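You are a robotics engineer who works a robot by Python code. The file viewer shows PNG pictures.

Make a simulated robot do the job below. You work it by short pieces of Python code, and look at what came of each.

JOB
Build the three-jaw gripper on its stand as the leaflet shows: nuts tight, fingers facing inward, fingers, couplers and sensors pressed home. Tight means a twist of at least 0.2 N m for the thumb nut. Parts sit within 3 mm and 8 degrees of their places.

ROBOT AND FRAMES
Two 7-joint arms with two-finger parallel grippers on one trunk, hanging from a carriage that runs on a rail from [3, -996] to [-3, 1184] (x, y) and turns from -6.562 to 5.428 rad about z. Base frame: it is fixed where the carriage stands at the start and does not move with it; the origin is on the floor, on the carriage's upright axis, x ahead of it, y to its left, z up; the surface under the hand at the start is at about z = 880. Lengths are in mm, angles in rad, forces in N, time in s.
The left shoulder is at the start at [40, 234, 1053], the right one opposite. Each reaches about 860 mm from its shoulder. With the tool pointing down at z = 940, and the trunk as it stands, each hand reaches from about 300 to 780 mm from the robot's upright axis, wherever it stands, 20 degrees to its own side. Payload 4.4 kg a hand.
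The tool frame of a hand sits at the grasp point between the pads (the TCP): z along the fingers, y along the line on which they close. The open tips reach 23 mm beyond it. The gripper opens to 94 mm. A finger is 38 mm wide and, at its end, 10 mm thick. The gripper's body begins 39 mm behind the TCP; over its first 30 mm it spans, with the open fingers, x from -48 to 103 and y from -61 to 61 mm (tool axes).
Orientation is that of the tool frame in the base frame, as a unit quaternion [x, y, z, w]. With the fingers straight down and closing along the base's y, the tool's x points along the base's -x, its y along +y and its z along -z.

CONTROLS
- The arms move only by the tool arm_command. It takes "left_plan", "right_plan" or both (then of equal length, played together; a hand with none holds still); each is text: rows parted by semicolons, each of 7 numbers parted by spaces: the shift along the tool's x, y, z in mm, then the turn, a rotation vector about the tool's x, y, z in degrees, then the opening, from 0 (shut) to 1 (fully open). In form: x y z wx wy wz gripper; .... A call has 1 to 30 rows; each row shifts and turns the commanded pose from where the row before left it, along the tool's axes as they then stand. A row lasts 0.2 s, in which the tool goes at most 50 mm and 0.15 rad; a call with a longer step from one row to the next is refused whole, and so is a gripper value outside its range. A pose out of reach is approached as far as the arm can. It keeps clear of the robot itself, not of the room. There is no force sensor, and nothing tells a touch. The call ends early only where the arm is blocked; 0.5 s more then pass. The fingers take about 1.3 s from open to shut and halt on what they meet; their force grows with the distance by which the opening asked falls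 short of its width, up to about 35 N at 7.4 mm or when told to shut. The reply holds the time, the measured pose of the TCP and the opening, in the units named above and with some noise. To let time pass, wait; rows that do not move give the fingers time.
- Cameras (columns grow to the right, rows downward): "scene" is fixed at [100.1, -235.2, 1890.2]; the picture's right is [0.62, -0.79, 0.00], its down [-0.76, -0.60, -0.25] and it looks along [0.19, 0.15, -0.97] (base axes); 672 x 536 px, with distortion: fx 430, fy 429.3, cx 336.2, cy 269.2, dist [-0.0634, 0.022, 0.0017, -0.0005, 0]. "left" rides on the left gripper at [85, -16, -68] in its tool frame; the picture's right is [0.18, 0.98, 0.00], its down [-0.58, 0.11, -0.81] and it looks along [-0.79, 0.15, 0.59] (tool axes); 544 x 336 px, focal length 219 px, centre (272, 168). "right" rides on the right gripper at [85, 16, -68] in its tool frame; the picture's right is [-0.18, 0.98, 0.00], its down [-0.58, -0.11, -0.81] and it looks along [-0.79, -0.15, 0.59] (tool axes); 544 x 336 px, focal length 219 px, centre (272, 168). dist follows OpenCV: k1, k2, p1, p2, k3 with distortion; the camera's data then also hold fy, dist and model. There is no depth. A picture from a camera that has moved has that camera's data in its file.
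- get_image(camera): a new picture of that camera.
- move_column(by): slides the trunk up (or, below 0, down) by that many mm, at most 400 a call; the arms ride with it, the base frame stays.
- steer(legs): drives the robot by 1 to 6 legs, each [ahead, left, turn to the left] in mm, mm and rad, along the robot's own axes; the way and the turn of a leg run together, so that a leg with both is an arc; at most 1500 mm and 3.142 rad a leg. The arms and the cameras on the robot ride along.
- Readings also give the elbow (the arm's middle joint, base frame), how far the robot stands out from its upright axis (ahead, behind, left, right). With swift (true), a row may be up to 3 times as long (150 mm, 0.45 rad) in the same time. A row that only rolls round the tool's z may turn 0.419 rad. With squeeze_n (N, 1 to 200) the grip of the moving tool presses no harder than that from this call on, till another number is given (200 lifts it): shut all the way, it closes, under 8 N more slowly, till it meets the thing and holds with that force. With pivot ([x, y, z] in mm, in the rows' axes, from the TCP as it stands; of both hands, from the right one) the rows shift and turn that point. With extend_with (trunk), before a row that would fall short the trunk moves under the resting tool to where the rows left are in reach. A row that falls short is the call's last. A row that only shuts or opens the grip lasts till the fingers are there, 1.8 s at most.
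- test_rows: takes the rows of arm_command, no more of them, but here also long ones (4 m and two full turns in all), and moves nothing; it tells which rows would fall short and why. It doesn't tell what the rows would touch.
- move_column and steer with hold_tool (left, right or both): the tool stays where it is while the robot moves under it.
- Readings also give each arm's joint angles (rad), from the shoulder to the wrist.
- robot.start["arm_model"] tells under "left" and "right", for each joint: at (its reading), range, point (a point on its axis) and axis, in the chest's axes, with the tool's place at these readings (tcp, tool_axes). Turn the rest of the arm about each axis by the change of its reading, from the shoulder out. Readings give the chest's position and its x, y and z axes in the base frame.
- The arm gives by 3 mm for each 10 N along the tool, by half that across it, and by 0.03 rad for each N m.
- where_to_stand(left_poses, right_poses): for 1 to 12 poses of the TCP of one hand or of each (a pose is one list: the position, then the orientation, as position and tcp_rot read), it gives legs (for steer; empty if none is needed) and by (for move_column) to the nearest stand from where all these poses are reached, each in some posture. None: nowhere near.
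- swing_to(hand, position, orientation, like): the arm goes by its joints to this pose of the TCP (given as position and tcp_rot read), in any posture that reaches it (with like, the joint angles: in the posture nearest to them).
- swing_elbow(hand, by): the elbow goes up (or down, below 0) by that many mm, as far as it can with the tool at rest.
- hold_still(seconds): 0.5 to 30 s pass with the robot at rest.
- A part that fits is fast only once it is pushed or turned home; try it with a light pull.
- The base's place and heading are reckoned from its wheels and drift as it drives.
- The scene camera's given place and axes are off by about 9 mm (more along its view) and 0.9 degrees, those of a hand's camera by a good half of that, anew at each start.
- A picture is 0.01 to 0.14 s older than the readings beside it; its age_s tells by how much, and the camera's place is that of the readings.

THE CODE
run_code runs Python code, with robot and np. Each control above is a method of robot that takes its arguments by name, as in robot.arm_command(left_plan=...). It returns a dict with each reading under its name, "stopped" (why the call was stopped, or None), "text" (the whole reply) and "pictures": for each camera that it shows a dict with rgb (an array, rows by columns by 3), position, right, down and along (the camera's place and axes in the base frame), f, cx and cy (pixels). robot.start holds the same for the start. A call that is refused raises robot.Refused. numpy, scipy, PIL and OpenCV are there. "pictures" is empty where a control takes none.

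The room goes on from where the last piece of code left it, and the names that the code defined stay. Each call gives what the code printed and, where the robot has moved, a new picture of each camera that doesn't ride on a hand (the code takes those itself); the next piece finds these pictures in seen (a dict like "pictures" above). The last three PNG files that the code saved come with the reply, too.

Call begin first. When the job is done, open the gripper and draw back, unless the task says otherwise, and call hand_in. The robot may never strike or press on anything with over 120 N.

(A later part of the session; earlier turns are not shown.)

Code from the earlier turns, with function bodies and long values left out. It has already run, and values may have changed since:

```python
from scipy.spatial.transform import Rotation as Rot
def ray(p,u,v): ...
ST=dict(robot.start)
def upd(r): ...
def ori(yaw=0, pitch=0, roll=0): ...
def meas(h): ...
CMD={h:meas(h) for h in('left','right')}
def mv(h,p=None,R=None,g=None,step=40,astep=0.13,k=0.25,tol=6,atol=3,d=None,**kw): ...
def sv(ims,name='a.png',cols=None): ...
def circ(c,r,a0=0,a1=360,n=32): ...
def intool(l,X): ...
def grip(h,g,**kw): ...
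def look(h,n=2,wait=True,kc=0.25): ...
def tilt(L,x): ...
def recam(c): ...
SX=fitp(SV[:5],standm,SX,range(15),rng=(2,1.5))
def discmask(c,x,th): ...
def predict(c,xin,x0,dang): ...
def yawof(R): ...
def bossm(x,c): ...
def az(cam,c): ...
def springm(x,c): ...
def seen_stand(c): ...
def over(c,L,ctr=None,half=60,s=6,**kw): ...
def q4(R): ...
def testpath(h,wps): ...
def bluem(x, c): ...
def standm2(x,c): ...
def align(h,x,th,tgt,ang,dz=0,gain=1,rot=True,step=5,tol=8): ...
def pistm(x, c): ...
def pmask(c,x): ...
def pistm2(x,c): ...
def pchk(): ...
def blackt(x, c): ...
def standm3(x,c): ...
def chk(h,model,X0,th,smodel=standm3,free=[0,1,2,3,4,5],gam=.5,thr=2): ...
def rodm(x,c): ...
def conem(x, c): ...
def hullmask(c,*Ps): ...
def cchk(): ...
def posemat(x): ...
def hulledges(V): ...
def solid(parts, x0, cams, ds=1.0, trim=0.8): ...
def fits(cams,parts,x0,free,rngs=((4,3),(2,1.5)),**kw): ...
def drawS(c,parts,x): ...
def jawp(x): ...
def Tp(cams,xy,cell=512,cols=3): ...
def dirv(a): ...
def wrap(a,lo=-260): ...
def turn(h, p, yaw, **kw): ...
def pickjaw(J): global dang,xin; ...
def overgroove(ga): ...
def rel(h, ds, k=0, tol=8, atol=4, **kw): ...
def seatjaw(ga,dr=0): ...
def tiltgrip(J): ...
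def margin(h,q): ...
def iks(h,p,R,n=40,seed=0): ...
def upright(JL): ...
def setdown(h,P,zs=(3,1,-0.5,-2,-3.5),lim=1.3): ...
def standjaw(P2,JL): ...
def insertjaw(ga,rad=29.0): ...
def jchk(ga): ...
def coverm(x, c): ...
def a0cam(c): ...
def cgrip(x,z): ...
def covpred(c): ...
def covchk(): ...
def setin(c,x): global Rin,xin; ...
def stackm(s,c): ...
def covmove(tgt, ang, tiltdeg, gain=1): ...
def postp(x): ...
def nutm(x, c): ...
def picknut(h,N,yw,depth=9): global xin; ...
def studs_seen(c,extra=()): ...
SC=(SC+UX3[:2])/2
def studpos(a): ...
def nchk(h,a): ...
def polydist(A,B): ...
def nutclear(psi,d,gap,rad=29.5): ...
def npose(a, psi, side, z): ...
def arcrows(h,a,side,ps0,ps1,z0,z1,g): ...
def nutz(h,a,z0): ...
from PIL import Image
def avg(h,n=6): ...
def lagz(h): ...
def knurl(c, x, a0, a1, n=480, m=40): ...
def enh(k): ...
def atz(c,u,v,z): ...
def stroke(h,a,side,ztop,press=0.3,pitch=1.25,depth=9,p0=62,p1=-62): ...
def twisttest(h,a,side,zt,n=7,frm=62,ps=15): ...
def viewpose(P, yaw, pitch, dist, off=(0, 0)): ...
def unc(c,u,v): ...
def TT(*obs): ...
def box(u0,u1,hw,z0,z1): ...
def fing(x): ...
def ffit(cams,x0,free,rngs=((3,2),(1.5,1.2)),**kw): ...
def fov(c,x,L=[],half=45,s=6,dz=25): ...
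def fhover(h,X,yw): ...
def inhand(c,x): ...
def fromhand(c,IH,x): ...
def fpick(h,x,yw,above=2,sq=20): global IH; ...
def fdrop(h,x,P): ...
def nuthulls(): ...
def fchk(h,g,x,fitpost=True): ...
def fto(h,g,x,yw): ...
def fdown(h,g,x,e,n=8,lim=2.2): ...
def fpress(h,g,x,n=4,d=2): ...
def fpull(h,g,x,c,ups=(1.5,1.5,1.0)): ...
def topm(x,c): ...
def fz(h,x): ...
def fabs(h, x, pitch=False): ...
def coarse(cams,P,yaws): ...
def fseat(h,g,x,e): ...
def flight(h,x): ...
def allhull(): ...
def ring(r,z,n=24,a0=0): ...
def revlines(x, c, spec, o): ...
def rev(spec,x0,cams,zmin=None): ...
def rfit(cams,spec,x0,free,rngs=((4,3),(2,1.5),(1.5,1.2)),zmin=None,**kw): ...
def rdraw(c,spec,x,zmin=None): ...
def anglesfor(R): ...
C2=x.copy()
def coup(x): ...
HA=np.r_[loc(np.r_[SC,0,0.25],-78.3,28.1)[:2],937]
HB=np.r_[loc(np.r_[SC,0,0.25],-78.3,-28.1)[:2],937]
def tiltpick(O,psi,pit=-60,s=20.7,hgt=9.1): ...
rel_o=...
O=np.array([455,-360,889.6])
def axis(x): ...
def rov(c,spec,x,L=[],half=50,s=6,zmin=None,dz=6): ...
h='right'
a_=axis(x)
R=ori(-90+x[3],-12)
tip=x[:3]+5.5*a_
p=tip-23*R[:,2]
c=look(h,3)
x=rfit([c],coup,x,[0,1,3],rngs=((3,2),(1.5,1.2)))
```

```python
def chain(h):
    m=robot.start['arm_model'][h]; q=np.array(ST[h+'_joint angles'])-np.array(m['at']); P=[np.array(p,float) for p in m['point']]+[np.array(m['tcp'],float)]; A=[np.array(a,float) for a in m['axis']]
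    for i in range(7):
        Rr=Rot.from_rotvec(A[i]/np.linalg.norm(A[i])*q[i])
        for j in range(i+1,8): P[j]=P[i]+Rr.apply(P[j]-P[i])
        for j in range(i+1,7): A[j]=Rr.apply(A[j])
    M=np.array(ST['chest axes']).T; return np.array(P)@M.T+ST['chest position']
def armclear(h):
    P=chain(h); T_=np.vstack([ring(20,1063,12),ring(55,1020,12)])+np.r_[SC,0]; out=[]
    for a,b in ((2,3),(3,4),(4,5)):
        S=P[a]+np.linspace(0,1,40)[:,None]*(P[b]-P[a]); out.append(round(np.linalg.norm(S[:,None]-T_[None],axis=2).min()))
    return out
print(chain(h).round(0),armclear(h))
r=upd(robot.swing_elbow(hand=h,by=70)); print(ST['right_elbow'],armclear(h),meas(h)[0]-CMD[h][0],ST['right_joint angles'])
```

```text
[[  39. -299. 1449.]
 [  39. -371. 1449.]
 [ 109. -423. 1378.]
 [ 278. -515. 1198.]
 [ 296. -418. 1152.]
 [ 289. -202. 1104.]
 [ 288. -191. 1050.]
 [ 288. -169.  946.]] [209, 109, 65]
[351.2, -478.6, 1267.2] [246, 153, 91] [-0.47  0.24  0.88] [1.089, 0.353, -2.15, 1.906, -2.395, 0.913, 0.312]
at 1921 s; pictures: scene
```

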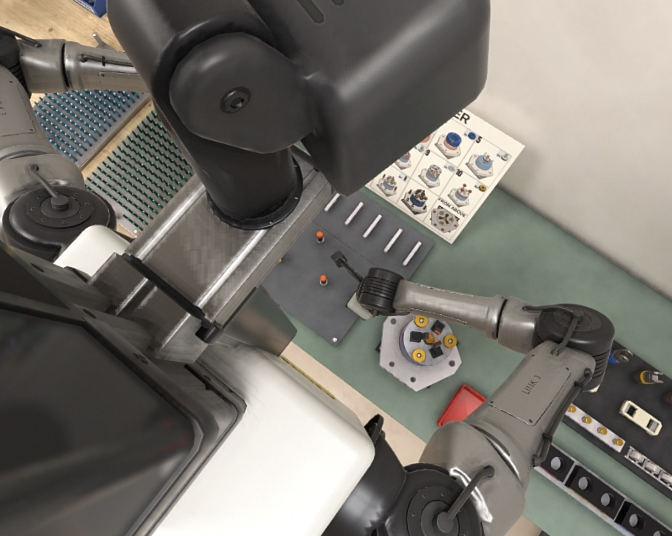

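```python
def rfrom(c,IH,x):
    y=x.copy(); y[:3]=c['tcp']+c['R']@IH[0]; R=c['R']@IH[1]; a=R[:,2]
    if abs(a[2])<0.9:  # lying: yaw and roll
        y[3]=np.degrees(np.arctan2(a[1],a[0]))-90; y[4]=-np.degrees(np.arccos(a[2])); y[5]=0
    else:
        y[3]=0; y[4]=-np.degrees(np.arcsin(a[1])); y[5]=np.degrees(np.arctan2(a[0],a[2]))
    Q=posemat(y).T@R; y[6]=IH[2]+np.degrees(np.arctan2(Q[1,0],Q[0,0])); return y
def rin(c,x): return intool(c,x[:3]),c['R'].T@posemat(x),x[6]
tip=x[:3]+5.5*axis(x); tip[2]=894.8; p=tip-23*R[:,2]
mv(h,p+[0,0,12],R,step=8,k=0.4); print(armclear(h)); mv(h,p,R,step=5,k=0); c=look(h,3); x=rfit([c],coup,x,[0,1,3],rngs=((3,2),(1.5,1.2))); print(intool(c,x[:3]),c['tcp']-CMD[h][0],armclear(h))
ey=intool(c,x[:3]+5.5*axis(x))[1]
if abs(ey)>0.7: mv(h,d=R[:,1]*ey*.8,k=0); c=look(h,3); x=rfit([c],coup,x,[0,1,3],rngs=((2,1.5),))
im0=rov(c,coup,x); IH=rin(c,x); grip(h,0.23); print(grip(h,0,squeeze_n=20)); mv(h,d=[0,0,25],k=0,step=6); c=look(h,3)
x=rfit([c],coup,rfrom(c,IH,x),[0,1],rngs=((2,1.5),)); IH=rin(c,x); print(IH[0],c['gap']); sv([im0,rov(c,coup,x)])
```

```text
[235, 140, 78]
[-5.3  -0.2  19.79] [0.2  0.73 0.79] [228, 132, 70]
17.8
[-5.31  0.5  19.78] 17.7
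at 1927 s; pictures: scene, a.png
```

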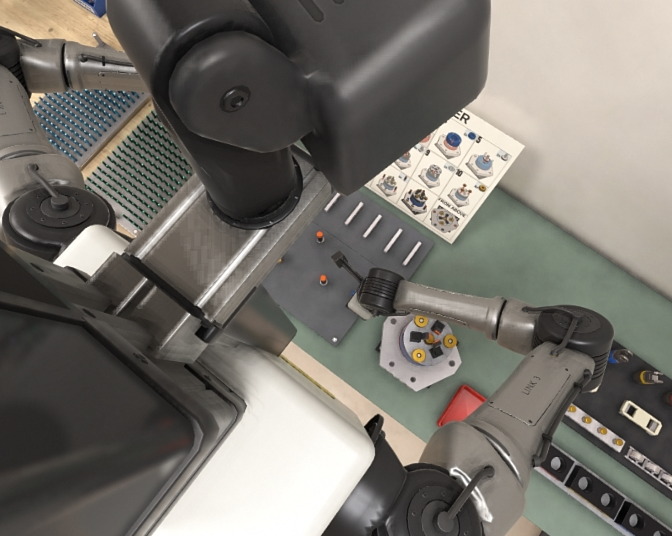

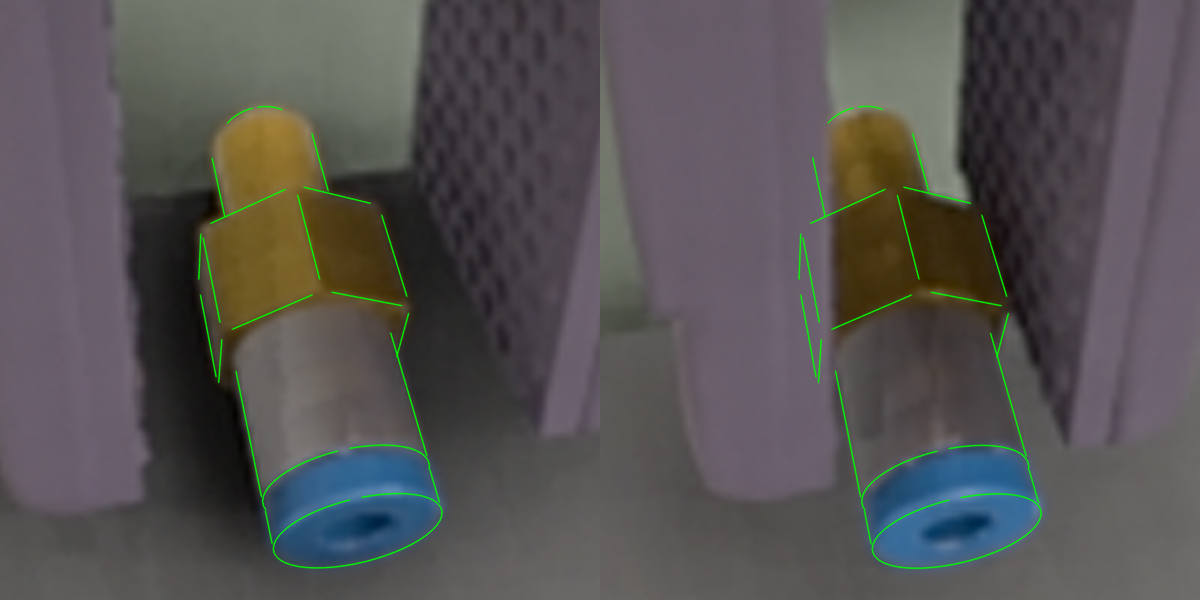

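```python
O=np.array([462,-365,889.6]); psi=-75
mv(h,d=[0,0,60],step=20); mv(h,[380,-170,1060]); print(armclear(h)); mv(h,[455,-250,1080],ori(-120,-12)); print(armclear(h))
mv(h,[462,-350,1060],ori(-190,-12)); R=ori(psi-180,-12); mv(h,[462,-365,1020],R); print(armclear(h),ST['right_joint angles'])
p=O-R@IH[0]; mv(h,p+[0,0,30],step=20); c=look(h,3); x=rfit([c],coup,rfrom(c,IH,x),[0,1],rngs=((2,1.5),)); print(x[:7],axis(x),intool(c,x[:3]),armclear(h))
Image.fromarray(over(c,rdraw(c,coup,x)+[circ(np.r_[O[:2],880.5],40)],ctr=[272,168],half=(272,168),s=2)).save('a.png')
```

```text
[342, 273, 209]
[373, 311, 225]
[335, 264, 186] [1.066, 0.714, -1.676, 1.758, -2.182, 1.396, 2.482]
[ 462.43 -365.44  919.79 -164.52  -90.69    0.     29.14] [ 0.27 -0.96 -0.01] [-5.31  0.59 19.79] [292, 216, 137]
at 1937 s; pictures: scene, a.png
```

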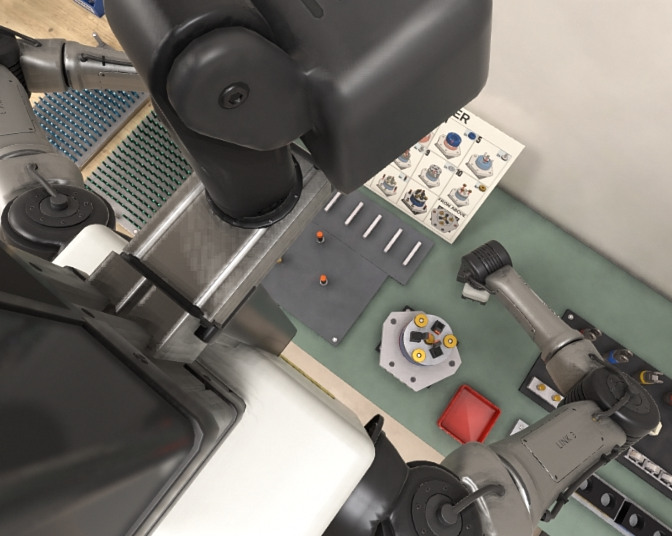

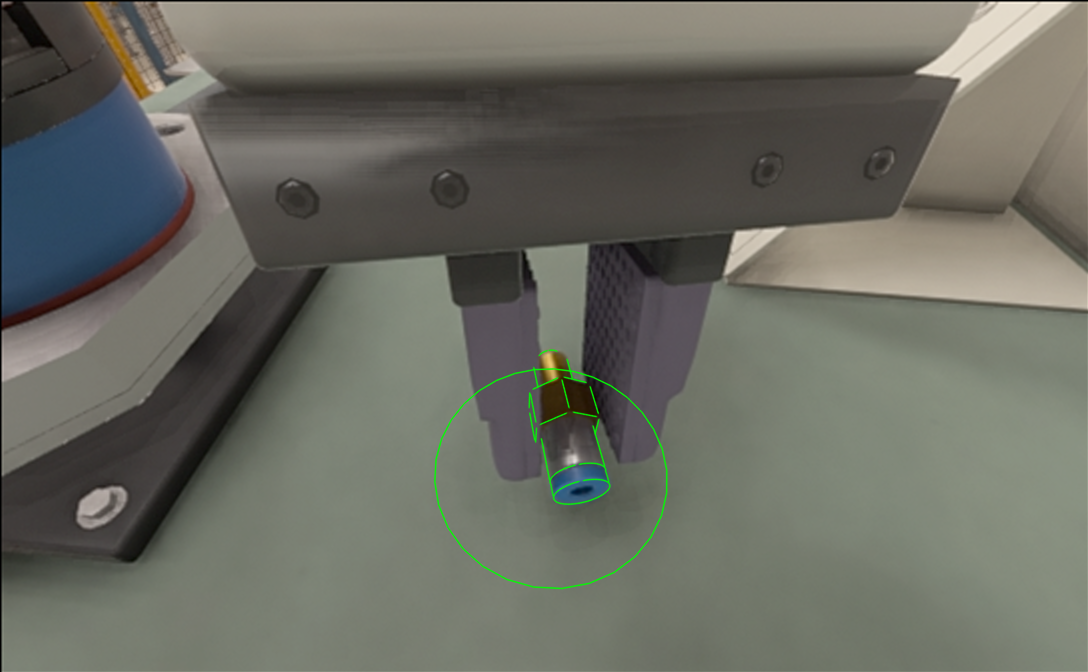

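```python
mv(h,p+[0,0,6],step=8,k=0.3); c=setdown(h,p,zs=(2,0.5,-1,-2.5)); x=rfrom(c,IH,x); x[2]=889.6
grip(h,0.215); robot.hold_still(seconds=1); grip(h,0.26); robot.hold_still(seconds=1); c0=look(h,3); mv(h,d=[0,0,30],k=0.3,step=8); c1=look(h,3); mv(h,d=[0,0,70],step=25)
mv(h,[462,-365,1010],ori(-165)); mv(h,[450,-368,975],ori(-165)); c2=look(h,3); mv(h,[462,-365,1010],ori(-75))
x=rfit([c1,c2],coup,x,[0,1,2,3,4,6]); print(x[:7]); C2=x.copy()
sv([rov(c,coup,x) for c in (c0,c1,c2)])
```

```text
dz 2 res 0.4 17.7
dz 0.5 res 0.3 17.7
dz -1 res 0.5 17.8
dz -2.5 res 2.2 17.8
[ 462.97 -364.65  889.16 -165.14  -87.54    0.     34.32]
at 1957 s; pictures: scene, a.png
```

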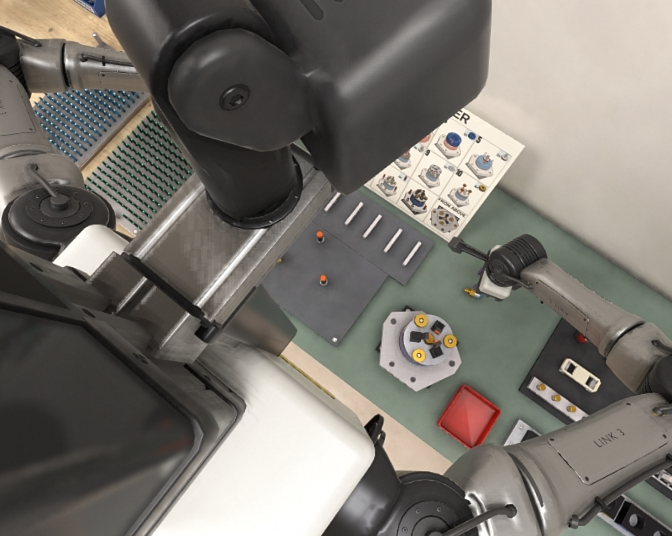

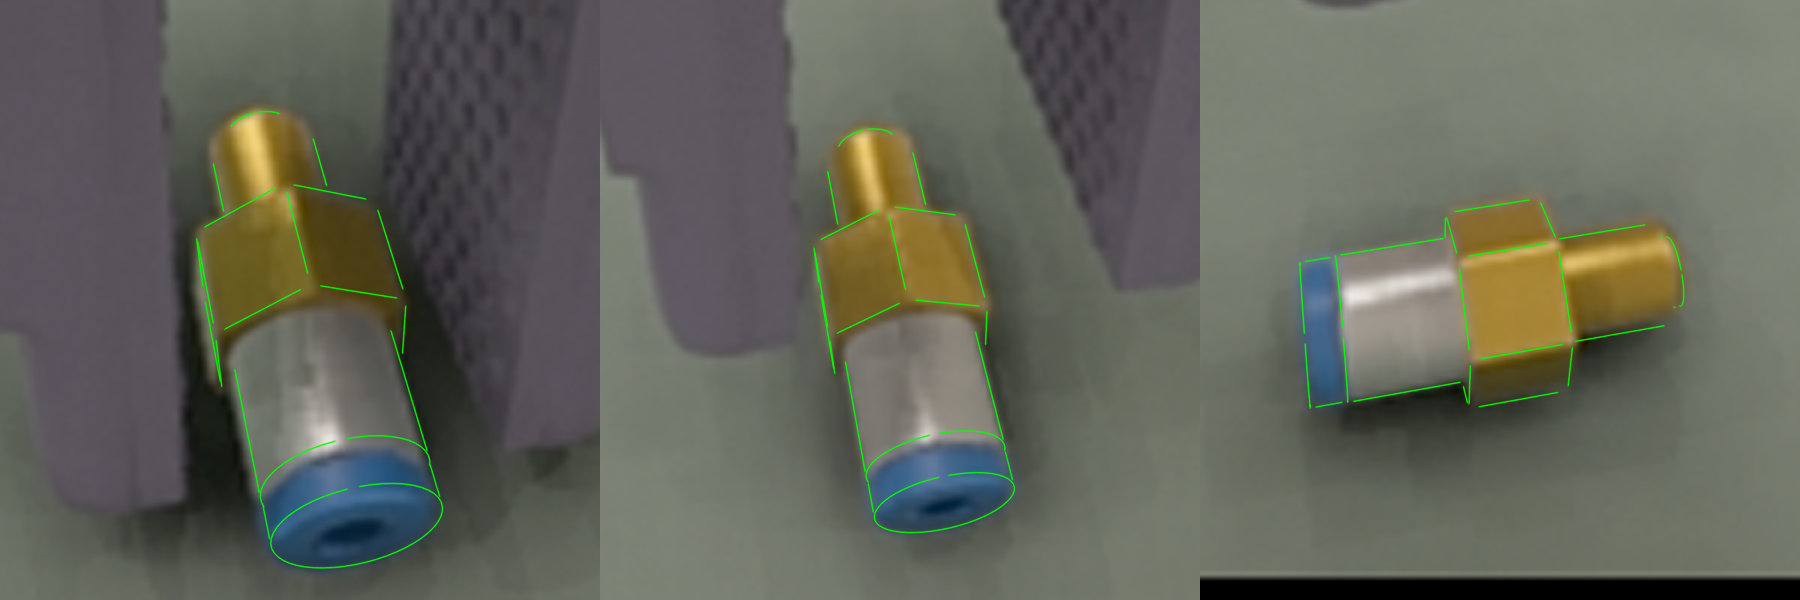

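```python
C2[4]=-90.3; C2=rfit([c1,c2],coup,C2,[0,1,2,3,6],rngs=((2,1.5),)); print(C2[:7])
mv(h,[462,-400,1040],ori(-75)); b1=look(h,2); mv(h,[430,-470,1060],ori(-45)); b2=look(h,2); mv(h,[462,-365,1020],ori(-75))
sv([over(c,[],ctr=[272,168],half=(272,168),s=2) for c in (b1,b2)],cols=1)
```

```text
[ 463.09 -364.58  889.34 -165.66  -90.3     0.     34.39]
at 1962 s; pictures: scene, a.png
```

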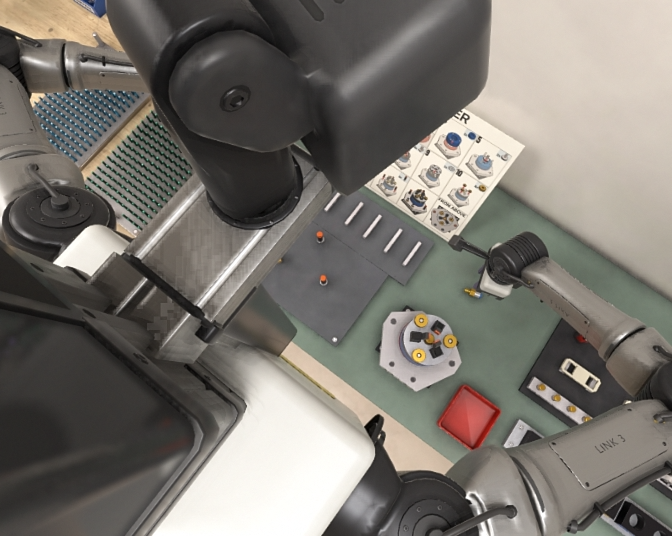

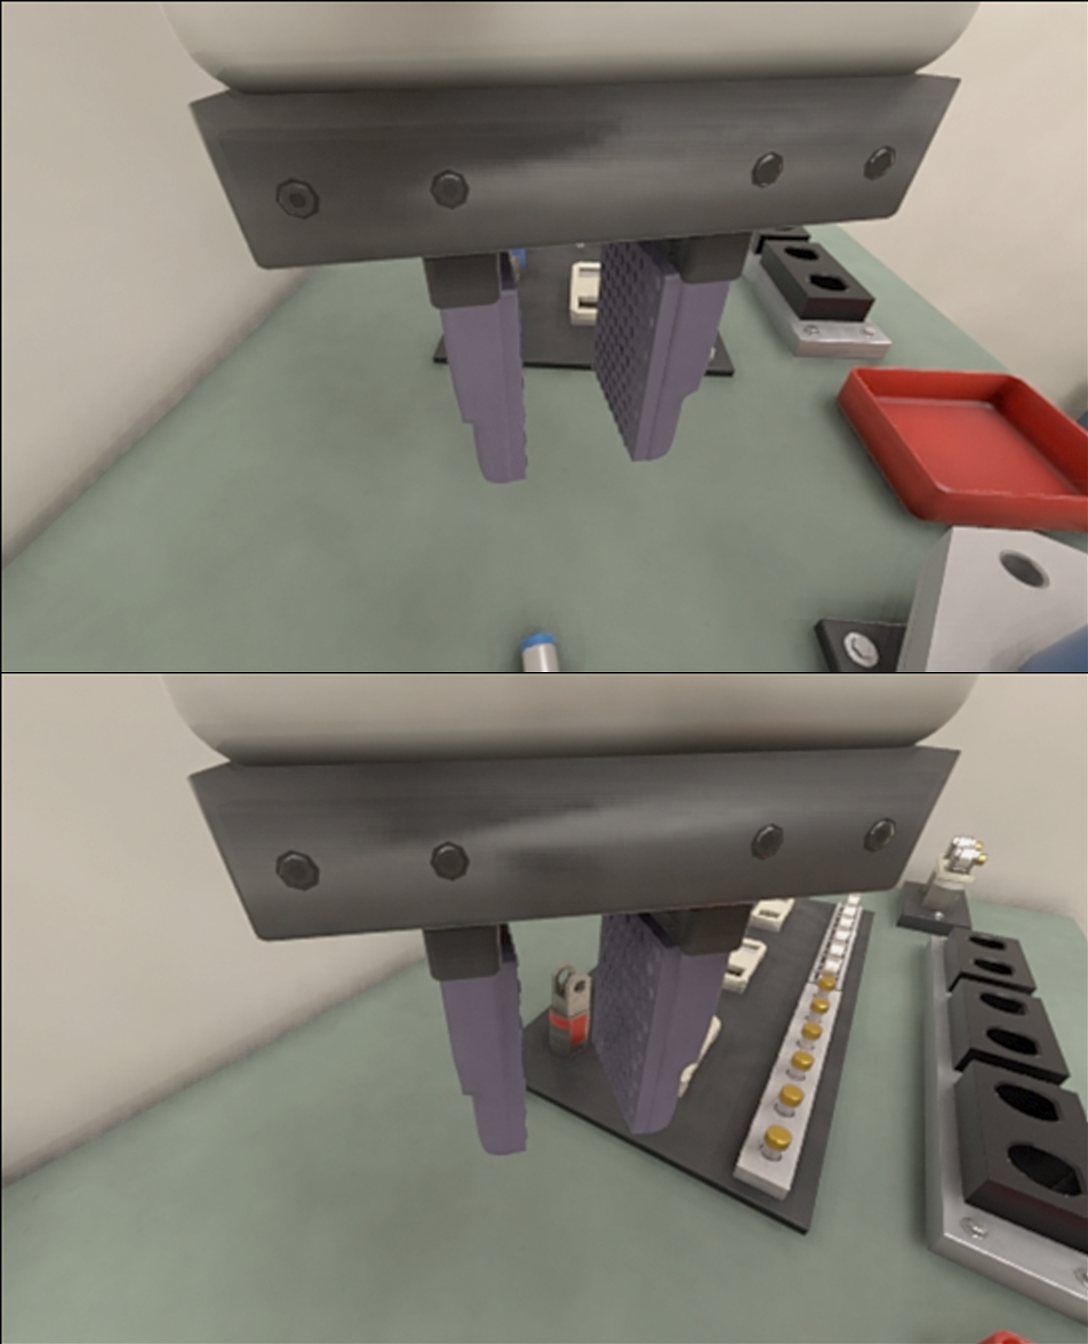

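```python
base=atz(b2,*unc(b2,567,1047-672),886); o,d_=ray(b2,*unc(b2,571,966-672)); t=(base[:2]-o[:2])@d_[:2]/(d_[:2]@d_[:2]); print(base,o+t*d_)
print(atz(b2,*unc(b2,806,1230-672),884),atz(b2,*unc(b2,525,1085-672),884))
for pit in (-55,-60):
    R=ori(-75.5,pit); hg=2.0; s=11+1.2+(9+5.66-hg)/np.tan(np.radians(-pit))
    p=C2[:3]+axis(C2)*s; p[2]=880.5+hg; p=p-R@np.array([-19,0,23.]); print(pit,s,p,'wrist',p-162*R[:,2],'j7',p-107*R[:,2])
```

```text
[ 528.36 -635.44  886.  ] [ 527.8  -635.77  964.08]
[ 337.59 -583.53  884.  ] [ 532.28 -582.43  884.  ]
-55 21.064627433734927 [ 470.3  -392.68  911.26] wrist [ 503.52 -521.16 1004.18] j7 [ 492.24 -477.54  972.63]
-60 19.509254407940663 [ 470.53 -393.57  910.45] wrist [ 505.66 -529.4   991.45] j7 [ 493.73 -483.28  963.95]
at 1962 s; pictures: none, as the robot has not moved
```

```python
def tp(x,pit=-58,hg=2.0):
    a=axis(x); R=ori(np.degrees(np.arctan2(a[1],a[0])),pit); s=11+1.3+(9+5.66-hg)/np.tan(np.radians(-pit))
    p=x[:3]+a*s; p[2]=880.5+hg; return p-R@np.array([-19,0,23.]),R
p,R=tp(C2)
mv(h,p+[0,0,100],R,g=0.28); print(armclear(h)); mv(h,p+[0,0,25],R,step=20); c=look(h,3); print(chain(h).round(0),ST['right_joint angles'])
x=rfit([c],coup,C2,[0,1,3],rngs=((3,2),(1.5,1.2))); print(x[:7],c['tcp']-CMD[h][0]); sv([rov(c,coup,x)]); Image.fromarray(c['rgb']).resize((1088,672),Image.LANCZOS).save('b.png')
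```

```text
[344, 302, 246]
[[  39. -299. 1448.]
 [  39. -372. 1448.]
 [ 101. -443. 1387.]
 [ 261. -584. 1233.]
 [ 342. -586. 1160.]
 [ 503. -527. 1020.]
 [ 492. -482.  991.]
 [ 470. -394.  934.]] [0.799, 0.677, -1.506, 0.956, -0.686, 1.155, -2.142]
[ 463.99 -365.76  889.34 -164.92  -90.3     0.     34.39] [ 0.12 -0.12  0.39]
at 1966 s; pictures: scene, a.png, b.png
```

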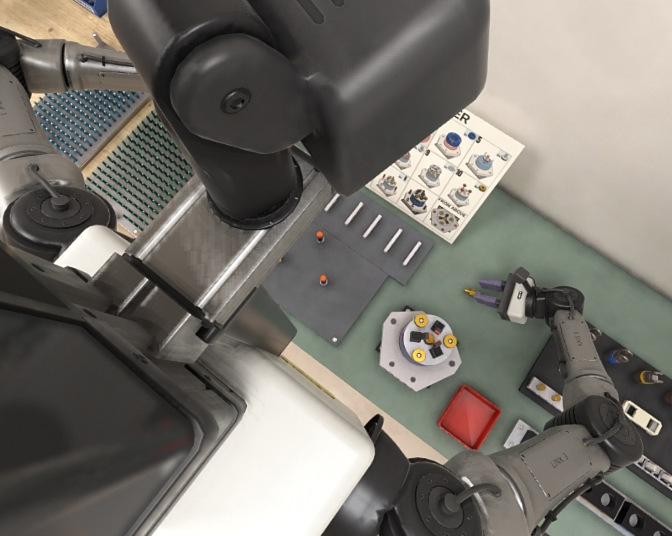

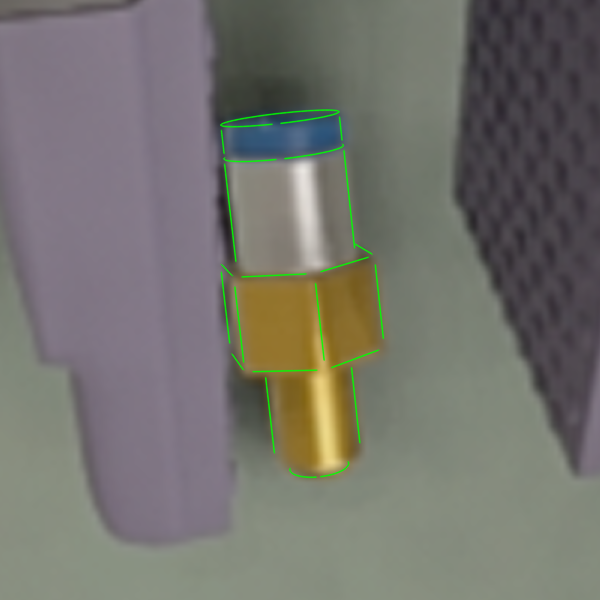

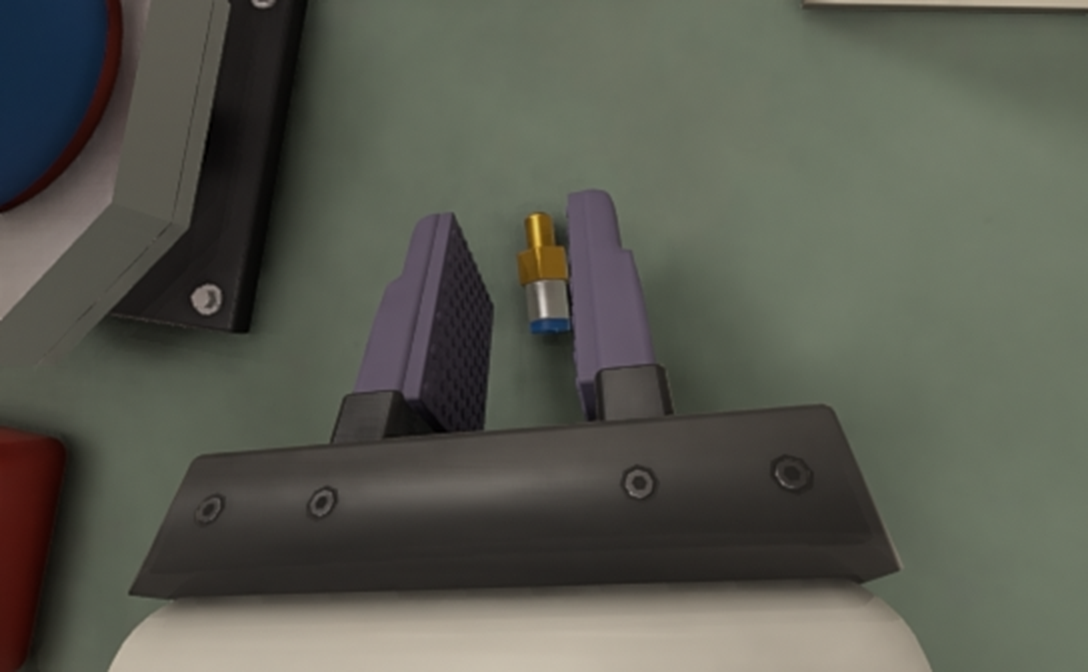

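```python
p,R=tp(x); mv(h,p+[0,0,8],R,step=8,k=0.3); mv(h,p,R,step=4,k=0); c=look(h,3); x=rfit([c],coup,x,[0,1,3],rngs=((2,1.5),(1.5,1.2)))
p2,_=tp(x); e=p2-c['tcp']; print(e,c['tcp']-CMD[h][0])
if np.linalg.norm(e[:2])>0.7: mv(h,d=[e[0]*.8,e[1]*.8,0],k=0); c=look(h,3); x=rfit([c],coup,x,[0,1,3],rngs=((2,1.5),)); print(tp(x)[0]-c['tcp'])
im0=rov(c,coup,x); IH=rin(c,x); print(IH[0]); grip(h,0.2); print(grip(h,0,squeeze_n=15)); print(grip(h,0,squeeze_n=200)); mv(h,d=[0,0,25],k=0,step=6); c=look(h,3)
x=rfit([c],coup,rfrom(c,IH,x),[0,1,3],rngs=((2,1.5),)); IH=rin(c,x); print(IH[0],IH[1][:,2],c['gap']); sv([im0,rov(c,coup,x)])
```

```text
[-1.32  0.68 -0.76] [ 0.43 -0.36  0.76]
[-0.84 -0.16 -0.91]
[-3.24 -0.91 37.04]
13.4
13.0
[-3.21  0.08 37.08] [-0.53 -0.07 -0.84] 12.9
at 1973 s; pictures: scene, a.png
```

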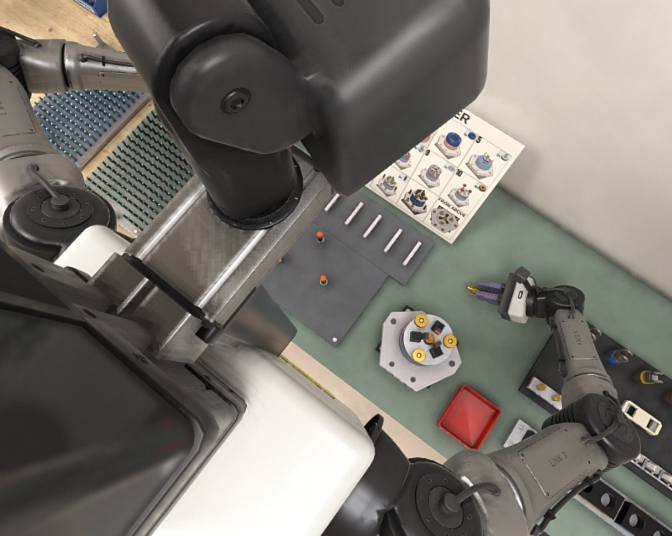

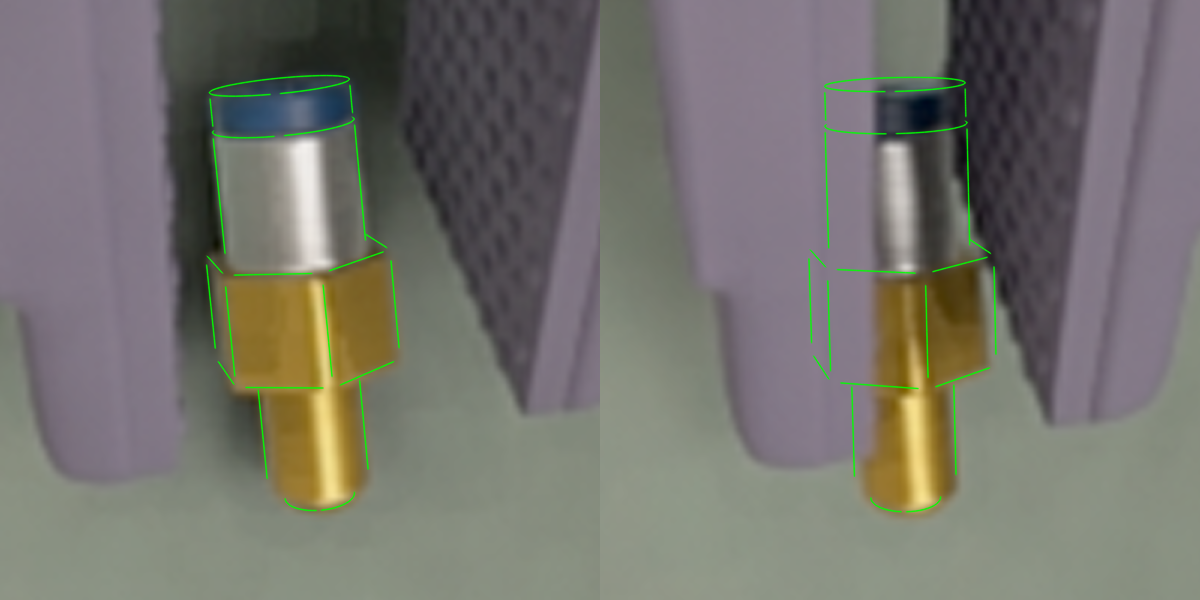

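```python
a_=np.array([-np.cos(np.radians(57.7)),0,-np.sin(np.radians(57.7))]); Q=IH[1]; w=np.cross(Q[:,2],a_); Q=Rot.from_rotvec(w).as_matrix()@Q; IH=(np.array([IH[0][0],0.0,IH[0][2]]),Q,IH[2])
x=rfit([c],coup,rfrom(c,IH,x),[0,1,6],rngs=((2,1.5),)); IH=rin(c,x); print(IH[0],IH[1][:,2],x[6]); im0=rov(c,coup,x)
R2=ori(-75,32.3); print(R2@IH[1][:,2]); p2=np.r_[462,-365,880.5+14.2]-R2@IH[0]
mv(h,d=[0,0,70],step=25); mv(h,p2+[0,0,90],ori(-75,-15)); print(armclear(h)); mv(h,p2+[0,0,70],R2); print(armclear(h)); mv(h,p2+[0,0,15],R2,step=15); print(armclear(h),ST['right_joint angles'])
c=look(h,3); x=rfrom(c,IH,x); print(x[:7]); sv([im0,rov(c,coup,x)]); Image.fromarray(c['rgb']).resize((1088,672),Image.LANCZOS).save('b.png')
```

```text
[-3.09  0.83 37.29] [-0.53 -0.   -0.85] 35.87729146513221
[-0. -0.  1.]
[376, 313, 199]
[327, 251, 157]
[282, 205, 125] [1.192, 0.37, -2.175, 1.499, -2.213, 1.375, -0.332]
[ 463.34 -364.2   909.88    0.     -0.02    0.09 -129.44]
at 1979 s; pictures: scene, a.png, b.png
```

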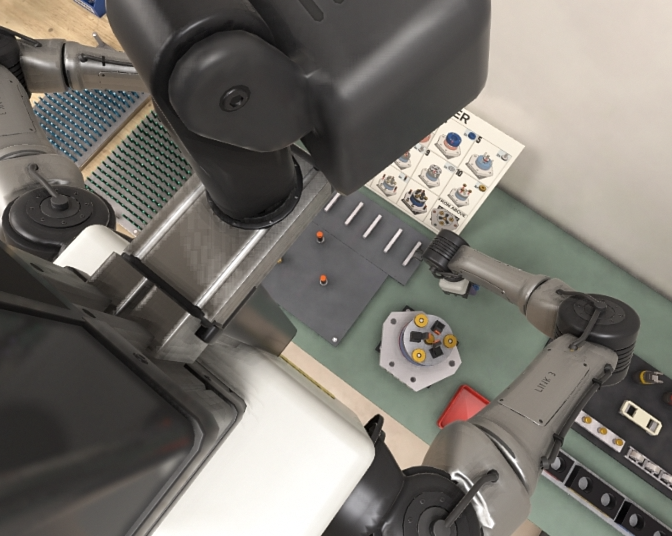

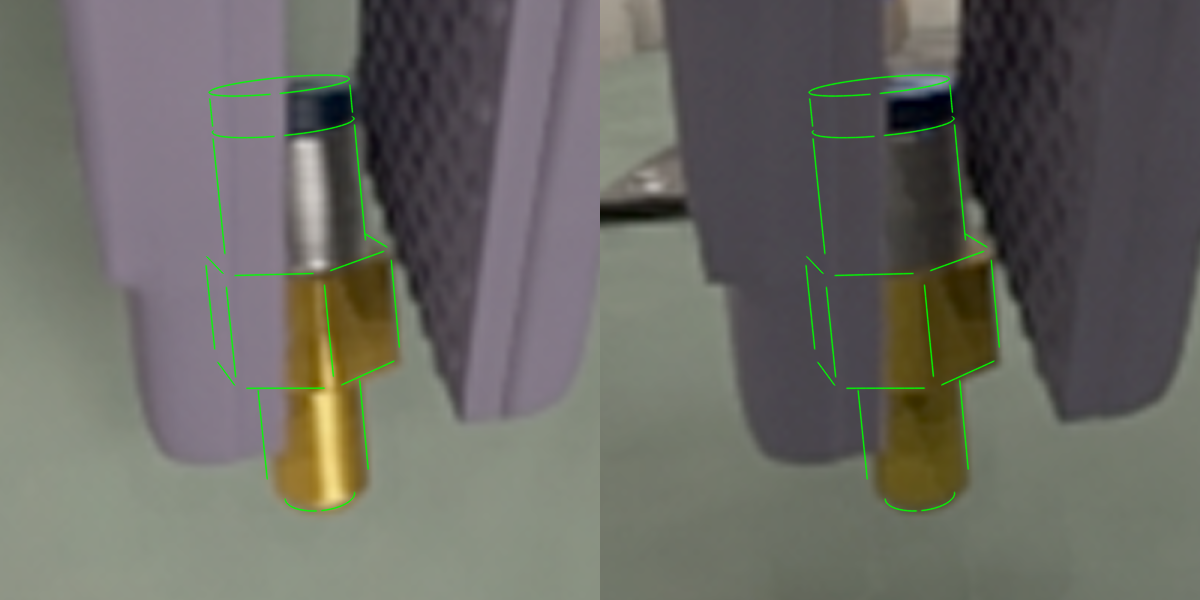

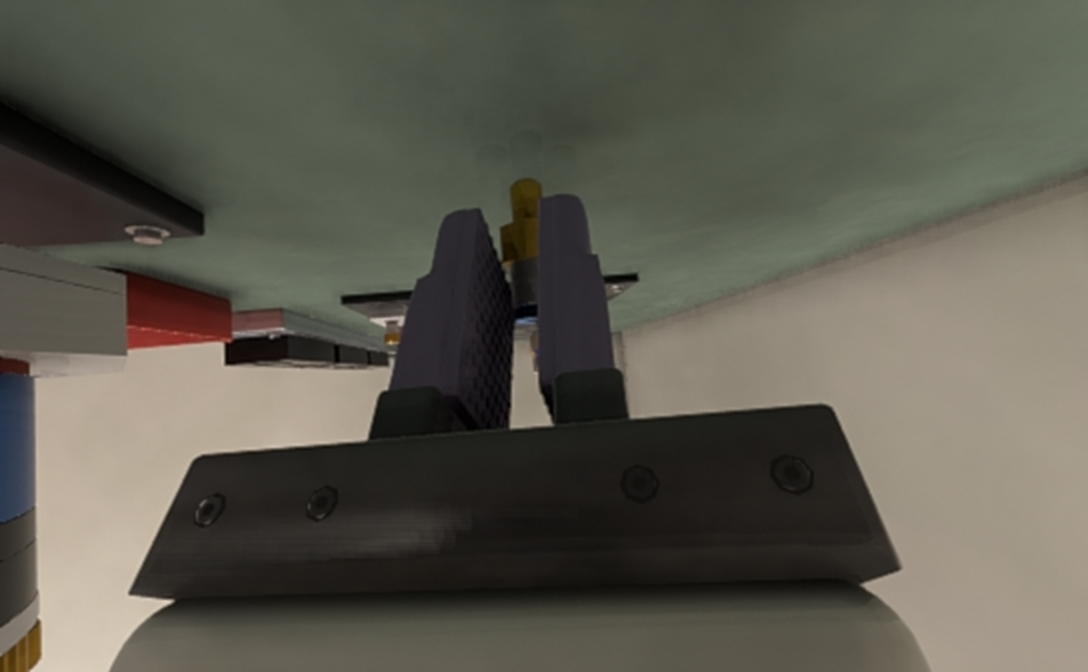

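```python
mv(h,p2+[0,0,5],step=5,k=0.3); r0=[]
for dz in (3,2,1,0,-1,-2,-3):
    mv(h,p2+[0,0,dz],k=0,step=3); c=look(h); r=c['tcp'][2]-CMD[h][0][2]; print(dz,'res %.2f'%r,c['tcp']-CMD[h][0],c['gap']); r0.append(r)
    if len(r0)>2 and r-np.mean(r0[:2])>1.1: break
sv([rov(c,coup,rfrom(c,IH,x))])
```

```text
3 res 0.40 [-0.11  0.36  0.4 ] 12.9
2 res 0.21 [-0.3   0.37  0.21] 12.9
1 res 0.15 [-0.87  0.22  0.15] 12.9
0 res 0.90 [-0.88  0.22  0.9 ] 12.9
-1 res 1.08 [-0.53 -0.21  1.08] 12.9
-2 res 1.59 [-0.79 -0.25  1.59] 12.9
at 1986 s; pictures: scene, a.png
```

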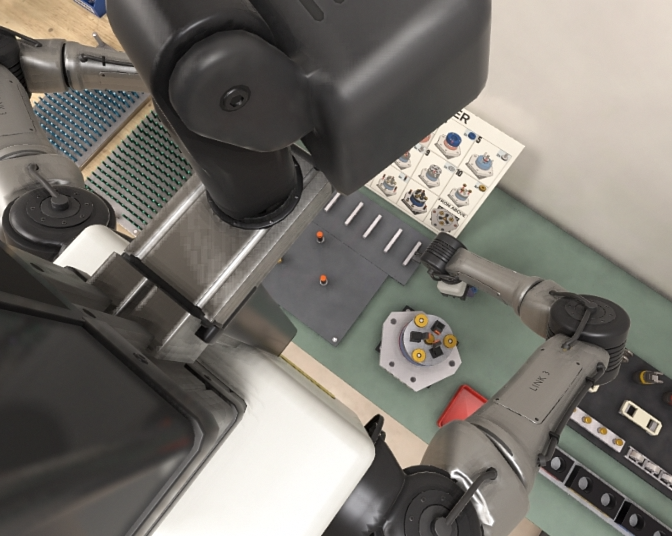

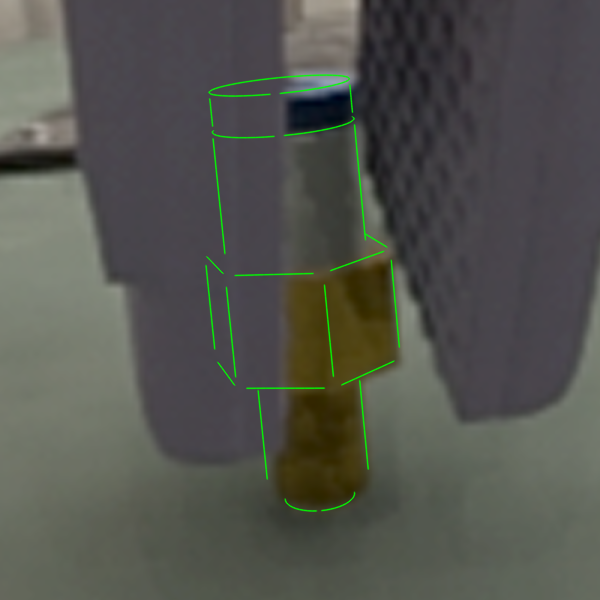

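```python
mv(h,d=[0,0,0.7],k=0); print(grip(h,0,squeeze_n=2)); robot.hold_still(seconds=1); print(grip(h,0.175)); c0=look(h,2); print(grip(h,0.33,squeeze_n=200)); c1=look(h,3)
x=rfrom(c1,IH,x); x[2]=894.7; x[4:6]=0; x=rfit([c1],coup,x,[0,1,6],rngs=((3,2),(1.5,1.2))); print(x[:7]); sv([rov(c,coup,x) for c in (c0,c1)])
```

```text
13.9
17.0
30.8
[ 461.44 -367.98  894.7     0.      0.      0.   -134.84]
at 1991 s; pictures: scene, a.png
```

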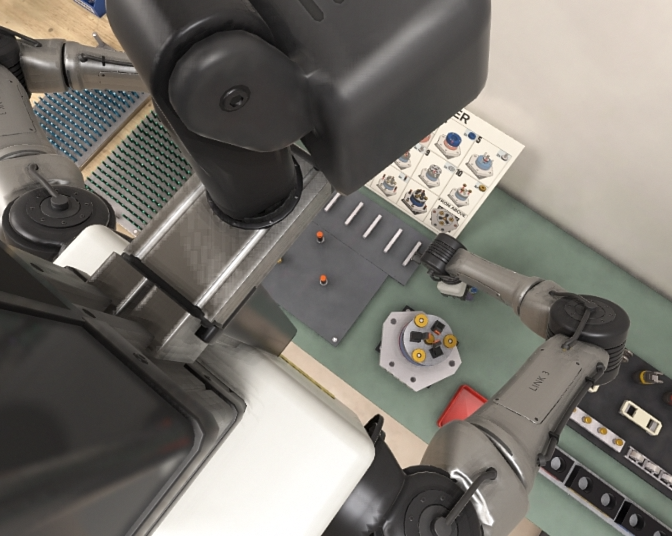

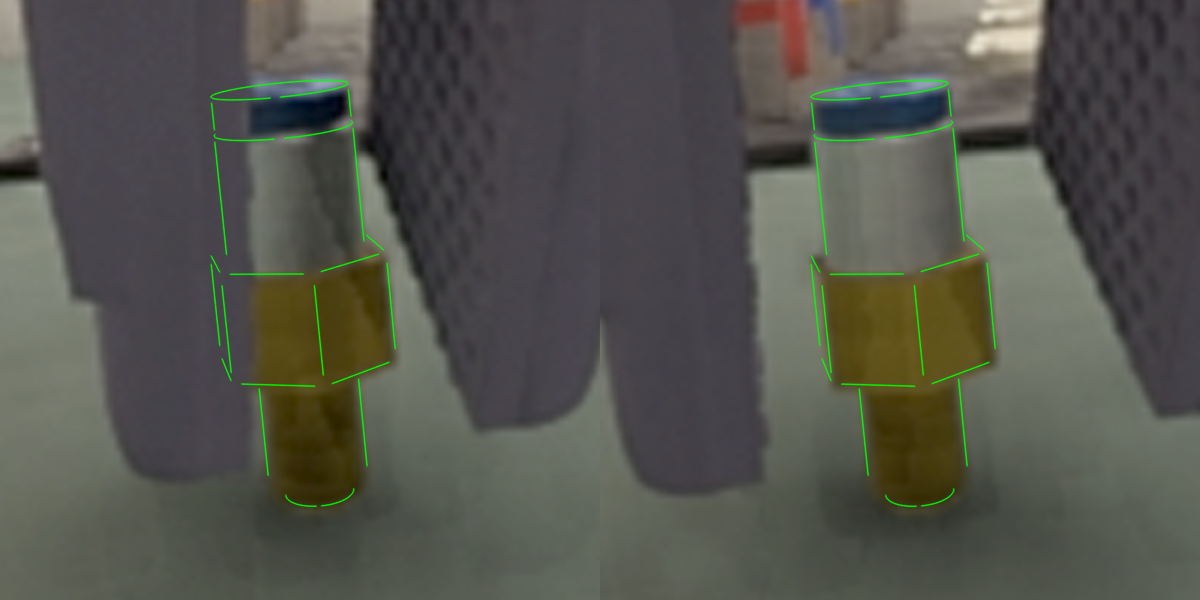

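```python
R=CMD[h][1]; mv(h,d=-35*R[:,2],step=8); mv(h,d=[0,0,40]); mv(h,[462,-365,1010],ori(-75)); mv(h,[465,-380,975],ori(-75)); c1=look(h,3)
mv(h,[462,-365,1000],ori(-20)); mv(h,[462,-365,975],ori(10)); c2=look(h,3); print(armclear(h))
x=rfit([c1,c2],coup,x,[0,1,2,6],rngs=((5,3),(2,1.5),(1.5,1.2))); print(x[:7]); sv([rov(c,coup,x) for c in (c1,c2)])
```

```text
[365, 294, 171]
[ 461.69 -366.59  892.72    0.      0.      0.   -135.23]
at 1999 s; pictures: scene, a.png
```

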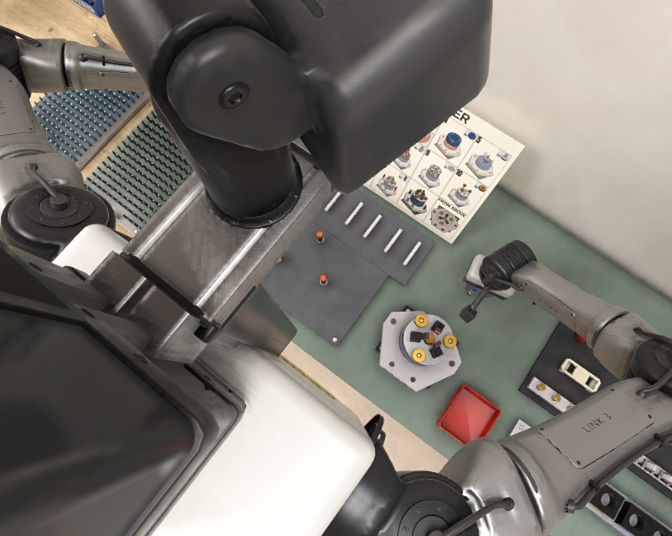

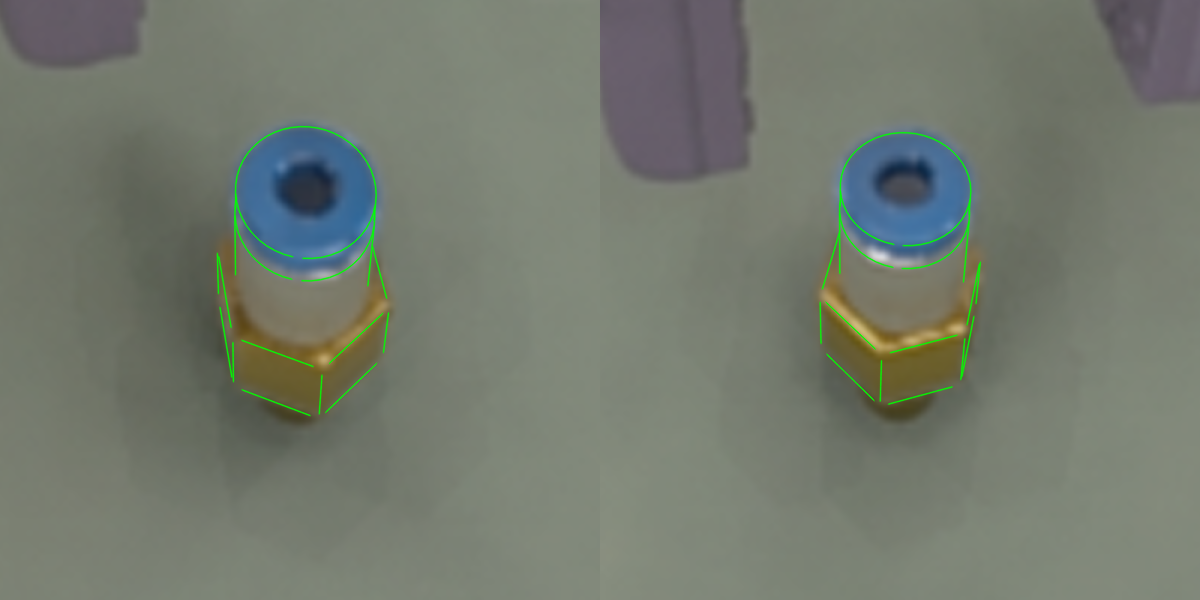

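```python
def vpick(h,spec,x,yw,ztip,off=7,g=0.3,gc=0.2,top=28,fr=[0,1]):
    global IH
    R=ori(yw); z=x[2]+ztip+23
    P=lambda x,z: np.r_[x[:2]+off*R[:2,0],z]
    turn(h,P(x,max(CMD[h][0][2],x[2]+top+45)),yw,g=g); mv(h,P(x,x[2]+top+28),R,step=12)
    c=look(h,3); x=rfit([c],spec,x,fr,rngs=((3,2),(1.5,1.2))); e=P(x,0)[:2]-c['tcp'][:2]; print('e',e,armclear(h))
    mv(h,d=[e[0]*.7,e[1]*.7,z-CMD[h][0][2]-0.5*(c['tcp'][2]-CMD[h][0][2])],k=0,step=5)
    for i in range(3):
        c=look(h,3); x=rfit([c],spec,x,fr,rngs=((2,1.5),(1.5,1.2))); e=P(x,0)[:2]-c['tcp'][:2]; ey=e@R[:2,1]; print('e',e,'ey %.2f'%ey,'z',c['tcp'][2]-z,armclear(h))
        if abs(ey-(YB[h]))<0.55 or i==2: break
        mv(h,d=R[:,1]*(ey-YB[h])*.7,k=0)
    im0=rov(c,spec,x); IH=rin(c,x); IH[0][1]=YB[h]
    grip(h,gc); print('gap',grip(h,0,squeeze_n=6),grip(h,0,squeeze_n=200)); mv(h,d=[0,0,20],k=0,step=6); c=look(h,3)
    x=rfit([c],spec,rfrom(c,IH,x),[0,1],rngs=((2,1.5),(1.5,1.2))); IH=rin(c,x); print('in hand',IH[0],c['gap'])
    return x,[im0,rov(c,spec,x)]
YB={'right':0.1,'left':0.25}
x[2]=894.0
x,ims=vpick(h,coup,x,-75,12.0,fr=[0,1,6]); sv(ims)
```

```text
e [-0.24 -0.82] [334, 260, 151]
e [-0.31 -0.54] ey -0.44 z 0.5589479366808519 [320, 246, 139]
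gap 13.4 13.2
in hand [-7.84 -0.2  35.55] 13.1
at 2010 s; pictures: scene, a.png
```

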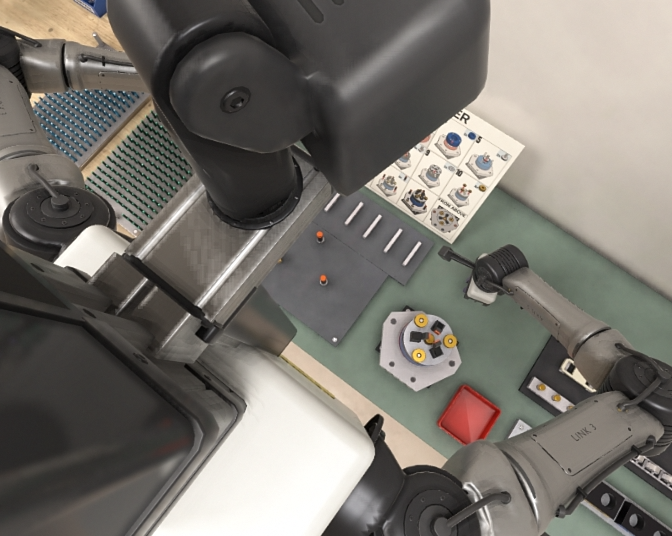

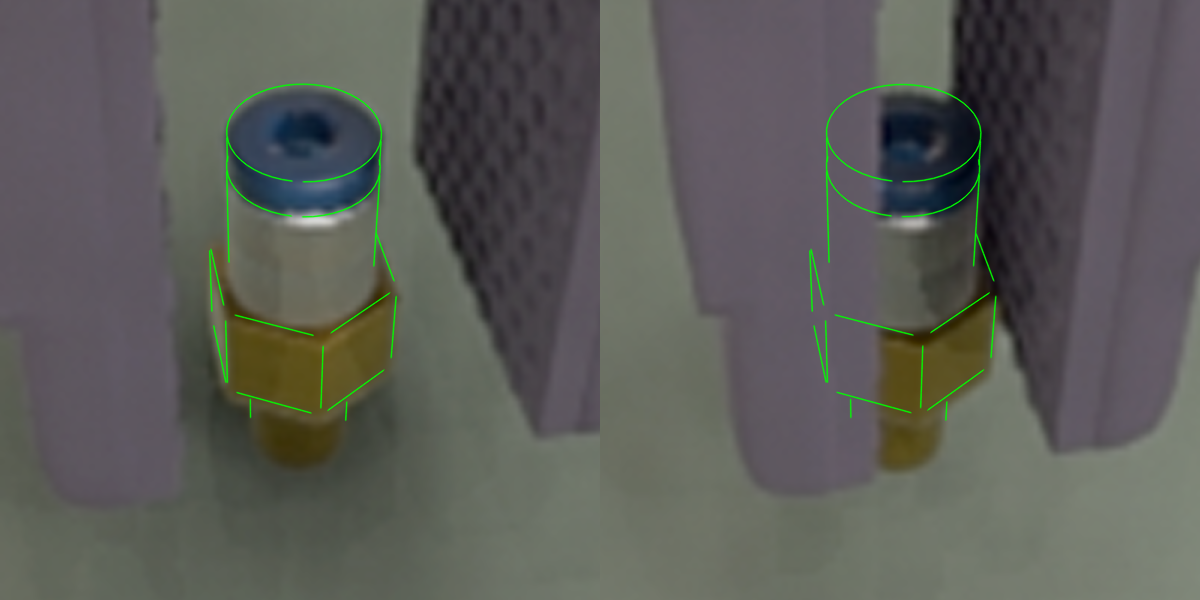

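```python
def coup(x):
    ph,rs,ls,Rh,hh,rb,zb,rc,zc=x[6:15]
    return [('c',rs,-ls+1.7,0,1,0),('c',rs-1.6,-ls,-ls+1.8,1,0),('h',Rh,0,hh,ph),('c',rb,hh,zb,0,1),('c',rc,zb,zc,0,1)]
c=look(h,4); x=rfrom(c,IH,x)
for fr in ([0,1],[0,1,2],[0,1,2,6]):
    y=rfit([c],coup,x,fr,rngs=((2.5,1.5),(1.5,1.2))); print(fr,intool(c,y[:3]),y[6])
im0=rov(c,coup,y,s=8,half=40)
print(SX)
mv(h,d=[0,0,90],step=25); turn(h,[400,-480,1060],-30); print(armclear(h)); mv(h,[230,-500,1030],ori(19.8)); print(armclear(h))
c=look(h,4); y2=rfit([c],coup,rfrom(c,IH,x),[0,1,2,6],rngs=((2.5,1.5),(1.5,1.2))); print(intool(c,y2[:3])); sv([im0,rov(c,coup,y2,s=8,half=40)])
```

```text
[0, 1] [-7.63 -0.14 35.56] -134.694220056755
[0, 1, 2] [-4.02  1.07 32.19] -134.694220056755
[0, 1, 2, 6] [-3.81  1.3  32.01] -131.4085629839973
[ 286.   -334.9   937.      0.25   77.88    6.24   78.37   28.17    5.37   58.55   40.35   15.35   94.17   95.19   48.07]
[435, 396, 229]
[455, 425, 204]
[-4.07  1.31 32.23]
at 2016 s; pictures: scene, a.png
```

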